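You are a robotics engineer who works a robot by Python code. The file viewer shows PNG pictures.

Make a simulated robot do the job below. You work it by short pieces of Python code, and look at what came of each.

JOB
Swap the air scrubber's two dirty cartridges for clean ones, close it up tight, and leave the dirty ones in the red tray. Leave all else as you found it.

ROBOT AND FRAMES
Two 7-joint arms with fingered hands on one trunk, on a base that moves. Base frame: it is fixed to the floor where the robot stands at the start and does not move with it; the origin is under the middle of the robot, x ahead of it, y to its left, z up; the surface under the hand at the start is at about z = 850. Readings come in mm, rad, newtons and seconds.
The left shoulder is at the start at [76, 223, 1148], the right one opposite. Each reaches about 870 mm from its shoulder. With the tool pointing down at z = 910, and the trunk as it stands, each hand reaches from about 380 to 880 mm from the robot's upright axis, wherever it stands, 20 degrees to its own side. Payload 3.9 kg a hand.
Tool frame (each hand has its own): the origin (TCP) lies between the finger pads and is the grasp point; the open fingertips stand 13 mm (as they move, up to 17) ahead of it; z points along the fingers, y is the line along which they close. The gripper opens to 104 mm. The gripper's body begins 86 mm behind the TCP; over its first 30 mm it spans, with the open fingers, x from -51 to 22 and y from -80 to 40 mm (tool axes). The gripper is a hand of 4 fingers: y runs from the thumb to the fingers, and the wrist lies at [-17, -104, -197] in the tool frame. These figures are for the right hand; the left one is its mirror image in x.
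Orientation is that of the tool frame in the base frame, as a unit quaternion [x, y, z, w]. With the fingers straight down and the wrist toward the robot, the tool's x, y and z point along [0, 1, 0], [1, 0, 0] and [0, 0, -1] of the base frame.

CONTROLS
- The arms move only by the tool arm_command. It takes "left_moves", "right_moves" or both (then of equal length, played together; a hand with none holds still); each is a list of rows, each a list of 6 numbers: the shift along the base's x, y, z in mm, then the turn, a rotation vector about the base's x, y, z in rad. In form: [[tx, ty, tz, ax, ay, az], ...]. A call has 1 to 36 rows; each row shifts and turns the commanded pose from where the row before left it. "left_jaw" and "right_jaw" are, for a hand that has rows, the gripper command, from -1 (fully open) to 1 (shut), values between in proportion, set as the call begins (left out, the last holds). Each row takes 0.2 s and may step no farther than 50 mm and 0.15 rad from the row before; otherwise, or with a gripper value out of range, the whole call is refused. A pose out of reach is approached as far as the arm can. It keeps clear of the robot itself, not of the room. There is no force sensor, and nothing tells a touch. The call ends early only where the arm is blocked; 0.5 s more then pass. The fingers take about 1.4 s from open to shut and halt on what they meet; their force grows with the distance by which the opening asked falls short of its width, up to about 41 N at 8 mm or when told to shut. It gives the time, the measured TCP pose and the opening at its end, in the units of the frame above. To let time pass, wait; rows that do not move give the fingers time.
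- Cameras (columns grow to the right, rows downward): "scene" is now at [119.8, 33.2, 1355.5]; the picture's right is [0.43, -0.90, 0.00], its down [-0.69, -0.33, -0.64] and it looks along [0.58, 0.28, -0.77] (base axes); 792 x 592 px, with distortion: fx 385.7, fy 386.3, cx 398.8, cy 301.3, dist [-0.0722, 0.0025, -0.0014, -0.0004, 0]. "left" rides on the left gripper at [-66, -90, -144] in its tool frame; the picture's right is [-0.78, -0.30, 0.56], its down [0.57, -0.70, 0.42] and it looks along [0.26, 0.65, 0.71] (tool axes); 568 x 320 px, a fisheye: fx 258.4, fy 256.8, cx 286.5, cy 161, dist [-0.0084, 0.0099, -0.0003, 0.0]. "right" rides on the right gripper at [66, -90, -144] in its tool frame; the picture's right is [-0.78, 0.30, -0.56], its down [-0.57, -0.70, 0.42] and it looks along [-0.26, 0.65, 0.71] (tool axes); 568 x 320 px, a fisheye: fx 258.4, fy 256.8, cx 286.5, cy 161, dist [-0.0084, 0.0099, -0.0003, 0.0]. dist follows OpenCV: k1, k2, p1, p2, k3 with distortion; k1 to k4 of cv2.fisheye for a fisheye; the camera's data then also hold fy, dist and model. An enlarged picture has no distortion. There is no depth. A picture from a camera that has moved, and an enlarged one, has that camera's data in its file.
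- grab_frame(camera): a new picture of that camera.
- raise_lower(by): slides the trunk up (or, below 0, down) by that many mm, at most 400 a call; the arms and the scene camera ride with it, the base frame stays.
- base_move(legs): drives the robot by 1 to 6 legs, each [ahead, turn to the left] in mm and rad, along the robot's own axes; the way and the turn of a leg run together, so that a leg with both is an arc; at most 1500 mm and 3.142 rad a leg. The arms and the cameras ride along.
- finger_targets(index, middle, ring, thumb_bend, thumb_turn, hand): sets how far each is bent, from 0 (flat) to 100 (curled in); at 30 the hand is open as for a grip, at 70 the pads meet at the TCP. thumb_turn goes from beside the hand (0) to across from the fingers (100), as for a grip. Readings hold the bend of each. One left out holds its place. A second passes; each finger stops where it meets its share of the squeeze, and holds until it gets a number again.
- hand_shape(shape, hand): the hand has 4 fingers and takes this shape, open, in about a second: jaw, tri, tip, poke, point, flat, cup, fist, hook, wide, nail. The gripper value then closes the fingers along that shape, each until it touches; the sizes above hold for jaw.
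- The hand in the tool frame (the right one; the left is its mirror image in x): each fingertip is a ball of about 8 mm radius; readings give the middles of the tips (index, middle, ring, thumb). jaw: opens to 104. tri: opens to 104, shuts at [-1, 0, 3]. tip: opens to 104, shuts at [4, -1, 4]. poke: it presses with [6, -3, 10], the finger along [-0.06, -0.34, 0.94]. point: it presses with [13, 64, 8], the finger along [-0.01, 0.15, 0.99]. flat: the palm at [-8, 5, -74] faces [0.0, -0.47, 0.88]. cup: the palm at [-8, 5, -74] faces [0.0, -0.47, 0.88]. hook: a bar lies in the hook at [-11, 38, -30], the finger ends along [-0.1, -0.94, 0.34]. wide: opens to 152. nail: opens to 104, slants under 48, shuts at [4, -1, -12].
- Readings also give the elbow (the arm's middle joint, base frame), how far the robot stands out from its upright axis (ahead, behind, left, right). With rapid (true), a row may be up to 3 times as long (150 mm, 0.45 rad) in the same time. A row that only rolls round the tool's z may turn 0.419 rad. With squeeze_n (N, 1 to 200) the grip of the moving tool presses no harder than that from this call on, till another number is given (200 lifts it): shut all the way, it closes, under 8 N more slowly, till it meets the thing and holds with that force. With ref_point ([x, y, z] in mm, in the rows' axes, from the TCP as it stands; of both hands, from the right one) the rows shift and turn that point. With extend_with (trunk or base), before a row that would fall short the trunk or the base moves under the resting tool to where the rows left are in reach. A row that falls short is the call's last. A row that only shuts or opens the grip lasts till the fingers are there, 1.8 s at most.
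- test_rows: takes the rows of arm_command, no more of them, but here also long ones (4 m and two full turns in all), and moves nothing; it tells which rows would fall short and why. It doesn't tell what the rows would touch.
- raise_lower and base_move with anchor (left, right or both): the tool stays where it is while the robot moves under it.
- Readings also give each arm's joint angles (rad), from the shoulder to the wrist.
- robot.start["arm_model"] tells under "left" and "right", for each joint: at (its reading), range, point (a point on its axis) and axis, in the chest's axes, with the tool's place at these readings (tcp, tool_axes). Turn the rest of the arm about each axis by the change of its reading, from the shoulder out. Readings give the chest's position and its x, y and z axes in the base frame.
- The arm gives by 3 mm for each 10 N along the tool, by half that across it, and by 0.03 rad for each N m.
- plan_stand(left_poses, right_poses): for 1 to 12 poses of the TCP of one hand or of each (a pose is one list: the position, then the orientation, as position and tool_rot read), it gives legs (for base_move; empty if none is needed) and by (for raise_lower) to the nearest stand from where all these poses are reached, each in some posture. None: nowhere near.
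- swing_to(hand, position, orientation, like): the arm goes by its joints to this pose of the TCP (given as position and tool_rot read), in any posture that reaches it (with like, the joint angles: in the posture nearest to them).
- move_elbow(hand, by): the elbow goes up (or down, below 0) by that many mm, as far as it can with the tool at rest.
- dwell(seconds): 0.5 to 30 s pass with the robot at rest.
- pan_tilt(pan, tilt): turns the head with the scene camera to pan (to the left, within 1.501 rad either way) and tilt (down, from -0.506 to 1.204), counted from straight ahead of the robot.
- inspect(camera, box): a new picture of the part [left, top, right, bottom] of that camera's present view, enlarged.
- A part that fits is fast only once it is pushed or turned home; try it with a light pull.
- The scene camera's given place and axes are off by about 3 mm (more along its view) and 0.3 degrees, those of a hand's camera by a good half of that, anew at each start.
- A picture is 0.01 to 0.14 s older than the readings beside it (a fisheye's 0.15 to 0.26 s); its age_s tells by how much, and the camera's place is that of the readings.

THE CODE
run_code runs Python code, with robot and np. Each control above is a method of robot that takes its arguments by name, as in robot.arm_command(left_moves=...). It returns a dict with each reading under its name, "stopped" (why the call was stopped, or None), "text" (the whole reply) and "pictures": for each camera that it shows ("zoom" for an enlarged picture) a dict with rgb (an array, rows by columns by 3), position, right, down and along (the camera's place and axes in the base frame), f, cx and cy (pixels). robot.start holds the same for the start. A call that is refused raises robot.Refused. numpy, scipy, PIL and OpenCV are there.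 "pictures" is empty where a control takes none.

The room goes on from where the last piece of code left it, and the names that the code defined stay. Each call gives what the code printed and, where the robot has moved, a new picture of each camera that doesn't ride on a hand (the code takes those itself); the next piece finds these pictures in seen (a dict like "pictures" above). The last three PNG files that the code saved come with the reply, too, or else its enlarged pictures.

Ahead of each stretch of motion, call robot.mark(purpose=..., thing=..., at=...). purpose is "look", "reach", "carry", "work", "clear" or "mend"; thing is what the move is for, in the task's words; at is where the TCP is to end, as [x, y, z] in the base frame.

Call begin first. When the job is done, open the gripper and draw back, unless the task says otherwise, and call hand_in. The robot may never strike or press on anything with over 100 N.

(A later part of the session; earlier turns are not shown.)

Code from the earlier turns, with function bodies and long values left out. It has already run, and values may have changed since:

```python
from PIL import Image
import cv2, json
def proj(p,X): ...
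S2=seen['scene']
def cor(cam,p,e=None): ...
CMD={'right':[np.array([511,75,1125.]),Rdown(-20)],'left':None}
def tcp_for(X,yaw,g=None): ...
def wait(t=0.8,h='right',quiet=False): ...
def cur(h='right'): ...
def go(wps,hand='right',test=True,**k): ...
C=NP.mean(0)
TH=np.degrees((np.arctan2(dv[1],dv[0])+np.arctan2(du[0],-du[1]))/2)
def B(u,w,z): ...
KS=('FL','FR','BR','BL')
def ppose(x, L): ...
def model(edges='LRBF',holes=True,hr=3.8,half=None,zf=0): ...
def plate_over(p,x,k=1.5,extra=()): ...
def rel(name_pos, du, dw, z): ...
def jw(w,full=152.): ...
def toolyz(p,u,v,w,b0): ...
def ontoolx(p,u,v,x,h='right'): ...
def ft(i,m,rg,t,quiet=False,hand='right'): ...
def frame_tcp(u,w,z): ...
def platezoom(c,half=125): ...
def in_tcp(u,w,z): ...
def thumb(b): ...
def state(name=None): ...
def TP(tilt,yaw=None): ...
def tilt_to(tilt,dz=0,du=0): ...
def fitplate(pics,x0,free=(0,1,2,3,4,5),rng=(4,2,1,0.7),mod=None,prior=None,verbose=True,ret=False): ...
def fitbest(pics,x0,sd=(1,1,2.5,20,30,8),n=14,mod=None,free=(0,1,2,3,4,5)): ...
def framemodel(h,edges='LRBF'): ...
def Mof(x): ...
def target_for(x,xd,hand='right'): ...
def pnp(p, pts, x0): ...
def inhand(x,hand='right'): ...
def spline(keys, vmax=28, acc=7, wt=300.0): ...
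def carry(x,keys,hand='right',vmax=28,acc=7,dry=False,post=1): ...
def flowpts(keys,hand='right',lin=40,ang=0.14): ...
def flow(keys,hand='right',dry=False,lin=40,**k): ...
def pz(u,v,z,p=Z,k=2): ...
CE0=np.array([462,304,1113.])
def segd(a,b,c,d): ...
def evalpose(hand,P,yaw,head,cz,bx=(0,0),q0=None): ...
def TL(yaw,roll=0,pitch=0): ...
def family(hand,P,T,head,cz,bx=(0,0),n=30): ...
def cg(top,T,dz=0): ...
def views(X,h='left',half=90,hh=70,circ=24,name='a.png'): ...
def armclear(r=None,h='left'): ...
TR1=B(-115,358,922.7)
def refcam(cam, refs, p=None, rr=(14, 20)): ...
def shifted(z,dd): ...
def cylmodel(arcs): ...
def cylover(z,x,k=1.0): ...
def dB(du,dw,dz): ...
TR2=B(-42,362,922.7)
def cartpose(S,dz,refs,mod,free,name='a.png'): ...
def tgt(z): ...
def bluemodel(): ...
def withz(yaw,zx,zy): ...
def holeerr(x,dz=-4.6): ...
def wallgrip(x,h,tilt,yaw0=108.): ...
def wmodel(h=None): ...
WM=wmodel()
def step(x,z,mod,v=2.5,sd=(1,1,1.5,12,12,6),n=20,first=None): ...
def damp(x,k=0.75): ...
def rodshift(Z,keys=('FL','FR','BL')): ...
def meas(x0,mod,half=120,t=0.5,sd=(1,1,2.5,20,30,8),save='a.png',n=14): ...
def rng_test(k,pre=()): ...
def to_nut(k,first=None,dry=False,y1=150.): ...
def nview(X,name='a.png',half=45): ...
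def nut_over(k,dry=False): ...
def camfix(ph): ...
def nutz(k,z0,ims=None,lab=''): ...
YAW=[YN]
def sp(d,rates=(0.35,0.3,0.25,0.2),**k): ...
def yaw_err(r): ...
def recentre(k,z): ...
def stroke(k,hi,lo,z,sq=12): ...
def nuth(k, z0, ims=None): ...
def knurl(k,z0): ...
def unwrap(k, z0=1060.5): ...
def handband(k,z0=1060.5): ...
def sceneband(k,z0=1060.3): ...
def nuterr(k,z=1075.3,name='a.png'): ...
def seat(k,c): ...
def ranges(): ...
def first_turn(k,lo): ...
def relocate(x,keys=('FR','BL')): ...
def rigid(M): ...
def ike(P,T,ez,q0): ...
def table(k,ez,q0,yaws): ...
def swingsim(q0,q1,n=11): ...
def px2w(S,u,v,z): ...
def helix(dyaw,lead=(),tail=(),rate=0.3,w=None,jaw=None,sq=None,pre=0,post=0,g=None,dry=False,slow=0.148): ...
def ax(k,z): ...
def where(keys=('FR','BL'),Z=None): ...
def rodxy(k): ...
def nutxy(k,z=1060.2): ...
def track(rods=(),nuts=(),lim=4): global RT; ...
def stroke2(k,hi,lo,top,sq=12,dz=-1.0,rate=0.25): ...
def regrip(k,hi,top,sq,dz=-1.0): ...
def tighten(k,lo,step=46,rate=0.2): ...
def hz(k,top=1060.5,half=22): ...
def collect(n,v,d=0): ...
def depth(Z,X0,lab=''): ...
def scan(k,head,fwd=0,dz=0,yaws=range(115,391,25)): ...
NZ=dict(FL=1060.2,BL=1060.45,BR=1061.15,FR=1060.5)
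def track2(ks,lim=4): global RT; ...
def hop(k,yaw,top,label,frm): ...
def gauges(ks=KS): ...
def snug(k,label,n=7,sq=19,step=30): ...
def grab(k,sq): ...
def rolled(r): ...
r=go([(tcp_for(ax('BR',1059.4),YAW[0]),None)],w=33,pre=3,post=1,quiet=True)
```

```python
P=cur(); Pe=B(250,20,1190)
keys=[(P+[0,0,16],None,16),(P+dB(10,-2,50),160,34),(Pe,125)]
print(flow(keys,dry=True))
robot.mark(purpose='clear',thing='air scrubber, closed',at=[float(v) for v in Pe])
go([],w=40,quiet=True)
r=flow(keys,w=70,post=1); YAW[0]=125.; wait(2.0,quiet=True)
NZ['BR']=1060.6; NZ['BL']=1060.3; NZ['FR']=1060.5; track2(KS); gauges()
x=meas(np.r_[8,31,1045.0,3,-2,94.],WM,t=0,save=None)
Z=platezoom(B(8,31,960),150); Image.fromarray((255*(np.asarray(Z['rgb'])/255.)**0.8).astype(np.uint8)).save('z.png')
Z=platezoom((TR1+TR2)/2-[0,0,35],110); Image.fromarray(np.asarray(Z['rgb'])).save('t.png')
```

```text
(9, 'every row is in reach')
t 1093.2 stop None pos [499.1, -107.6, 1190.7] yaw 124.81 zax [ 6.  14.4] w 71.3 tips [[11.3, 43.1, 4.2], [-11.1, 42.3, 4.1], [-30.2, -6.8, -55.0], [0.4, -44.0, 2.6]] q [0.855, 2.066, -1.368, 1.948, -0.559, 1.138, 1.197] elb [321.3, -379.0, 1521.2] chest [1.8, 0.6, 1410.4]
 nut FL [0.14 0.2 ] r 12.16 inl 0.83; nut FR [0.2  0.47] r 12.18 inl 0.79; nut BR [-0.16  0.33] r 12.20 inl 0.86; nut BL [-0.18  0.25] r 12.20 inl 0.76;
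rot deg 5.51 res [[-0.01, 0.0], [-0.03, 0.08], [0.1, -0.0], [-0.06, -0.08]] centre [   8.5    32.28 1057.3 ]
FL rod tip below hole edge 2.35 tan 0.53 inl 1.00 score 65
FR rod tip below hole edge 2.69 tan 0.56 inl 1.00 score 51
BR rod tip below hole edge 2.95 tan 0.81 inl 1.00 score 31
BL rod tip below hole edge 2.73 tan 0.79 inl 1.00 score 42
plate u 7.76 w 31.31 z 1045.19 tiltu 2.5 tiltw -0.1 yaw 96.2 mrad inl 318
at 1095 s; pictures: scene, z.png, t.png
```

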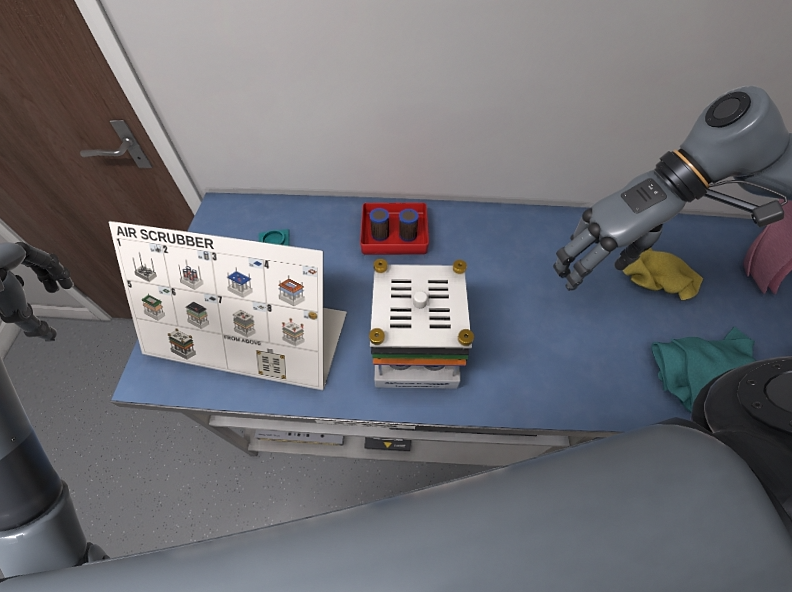

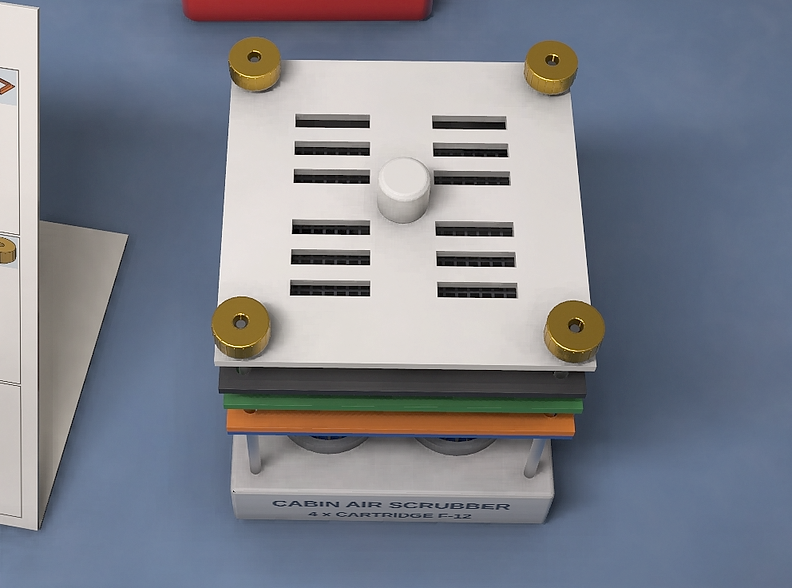

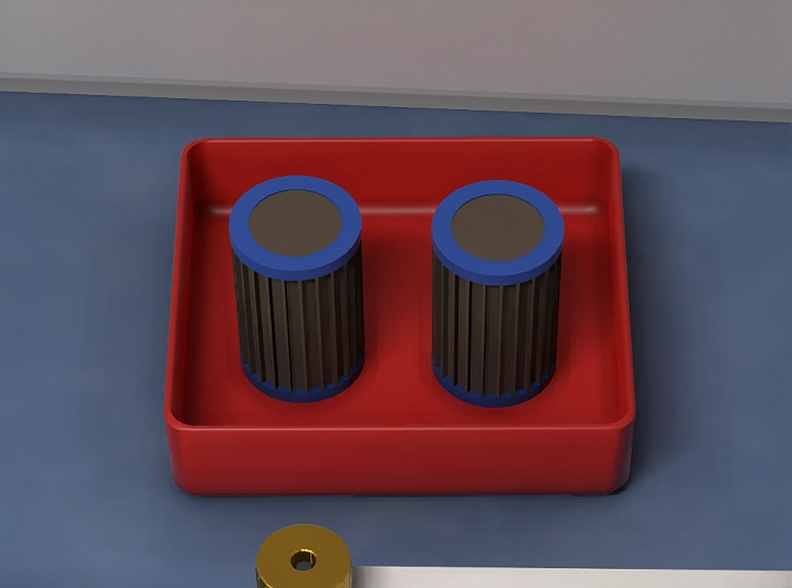

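```python
def ortho2(S,z=860):
    us=np.arange(-650,900,1.5); ws=np.arange(600,-200,-1.5); U_,W_=np.meshgrid(us,ws)
    t=np.radians(TH); Pw=np.stack([C[0]+U_*np.sin(t)+W_*np.cos(t),C[1]-U_*np.cos(t)+W_*np.sin(t),np.full_like(U_,z)],-1)
    d=Pw-np.array(S['position']); c=np.stack([d@np.array(S['right']),d@np.array(S['down']),d@np.array(S['along'])],-1)
    x_=c[...,0]/c[...,2]; y_=c[...,1]/c[...,2]; r2=x_**2+y_**2; k_=1-0.0722*r2+0.0025*r2**2
    return cv2.remap(np.asarray(S['rgb']).astype(np.uint8),(385.7*x_*k_+398.8).astype(np.float32),(386.3*y_*k_+301.3).astype(np.float32),cv2.INTER_LINEAR)
Sn=robot.grab_frame(camera='scene')['pictures']['scene']
Image.fromarray(np.vstack([ortho2(S2),ortho2(Sn)])).save('o.png')
print('card top corner px',proj(cor('scene',Sn),CE0))
```

```text
card top corner px [[323.17 251.31]]
at 1095 s; pictures: o.png
```

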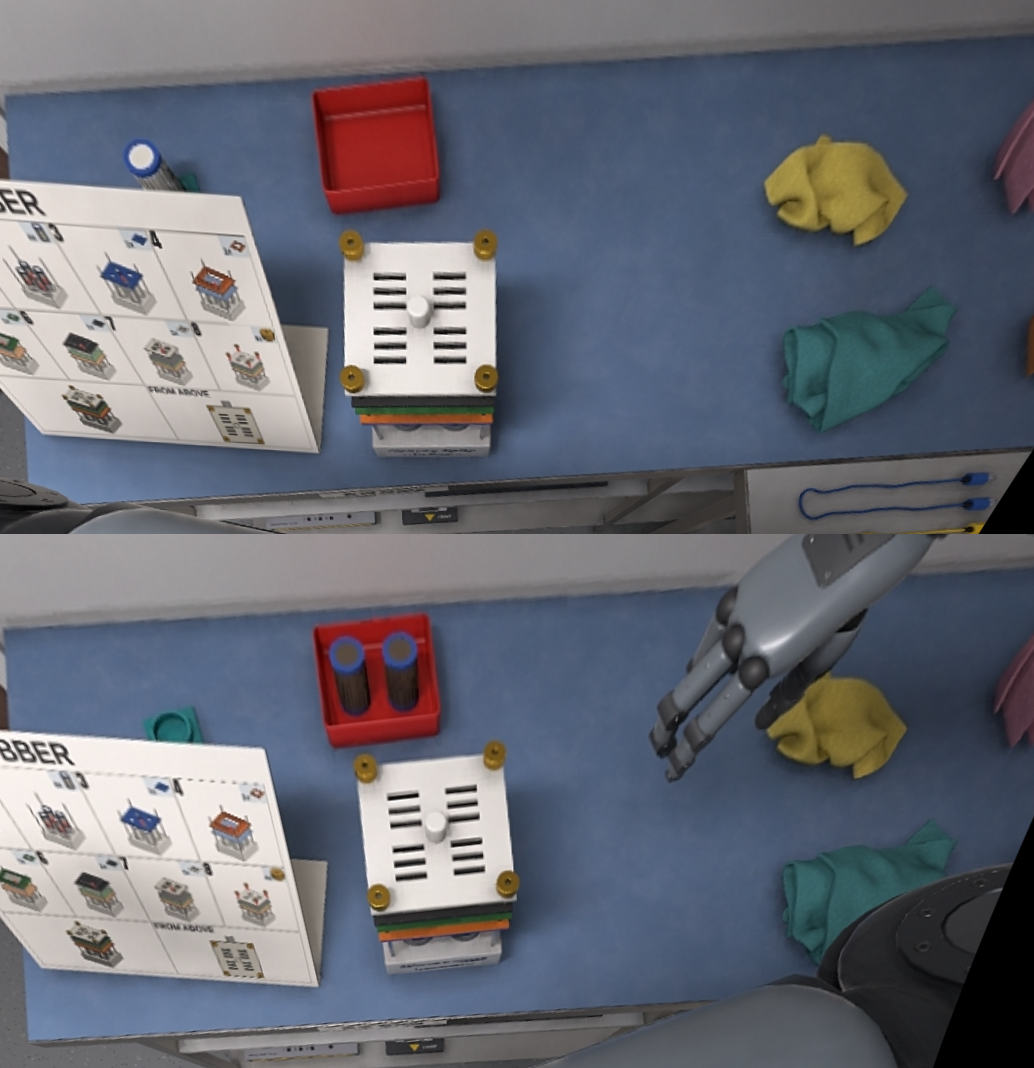

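Request:
hand_in()

```text
Handed in.
```

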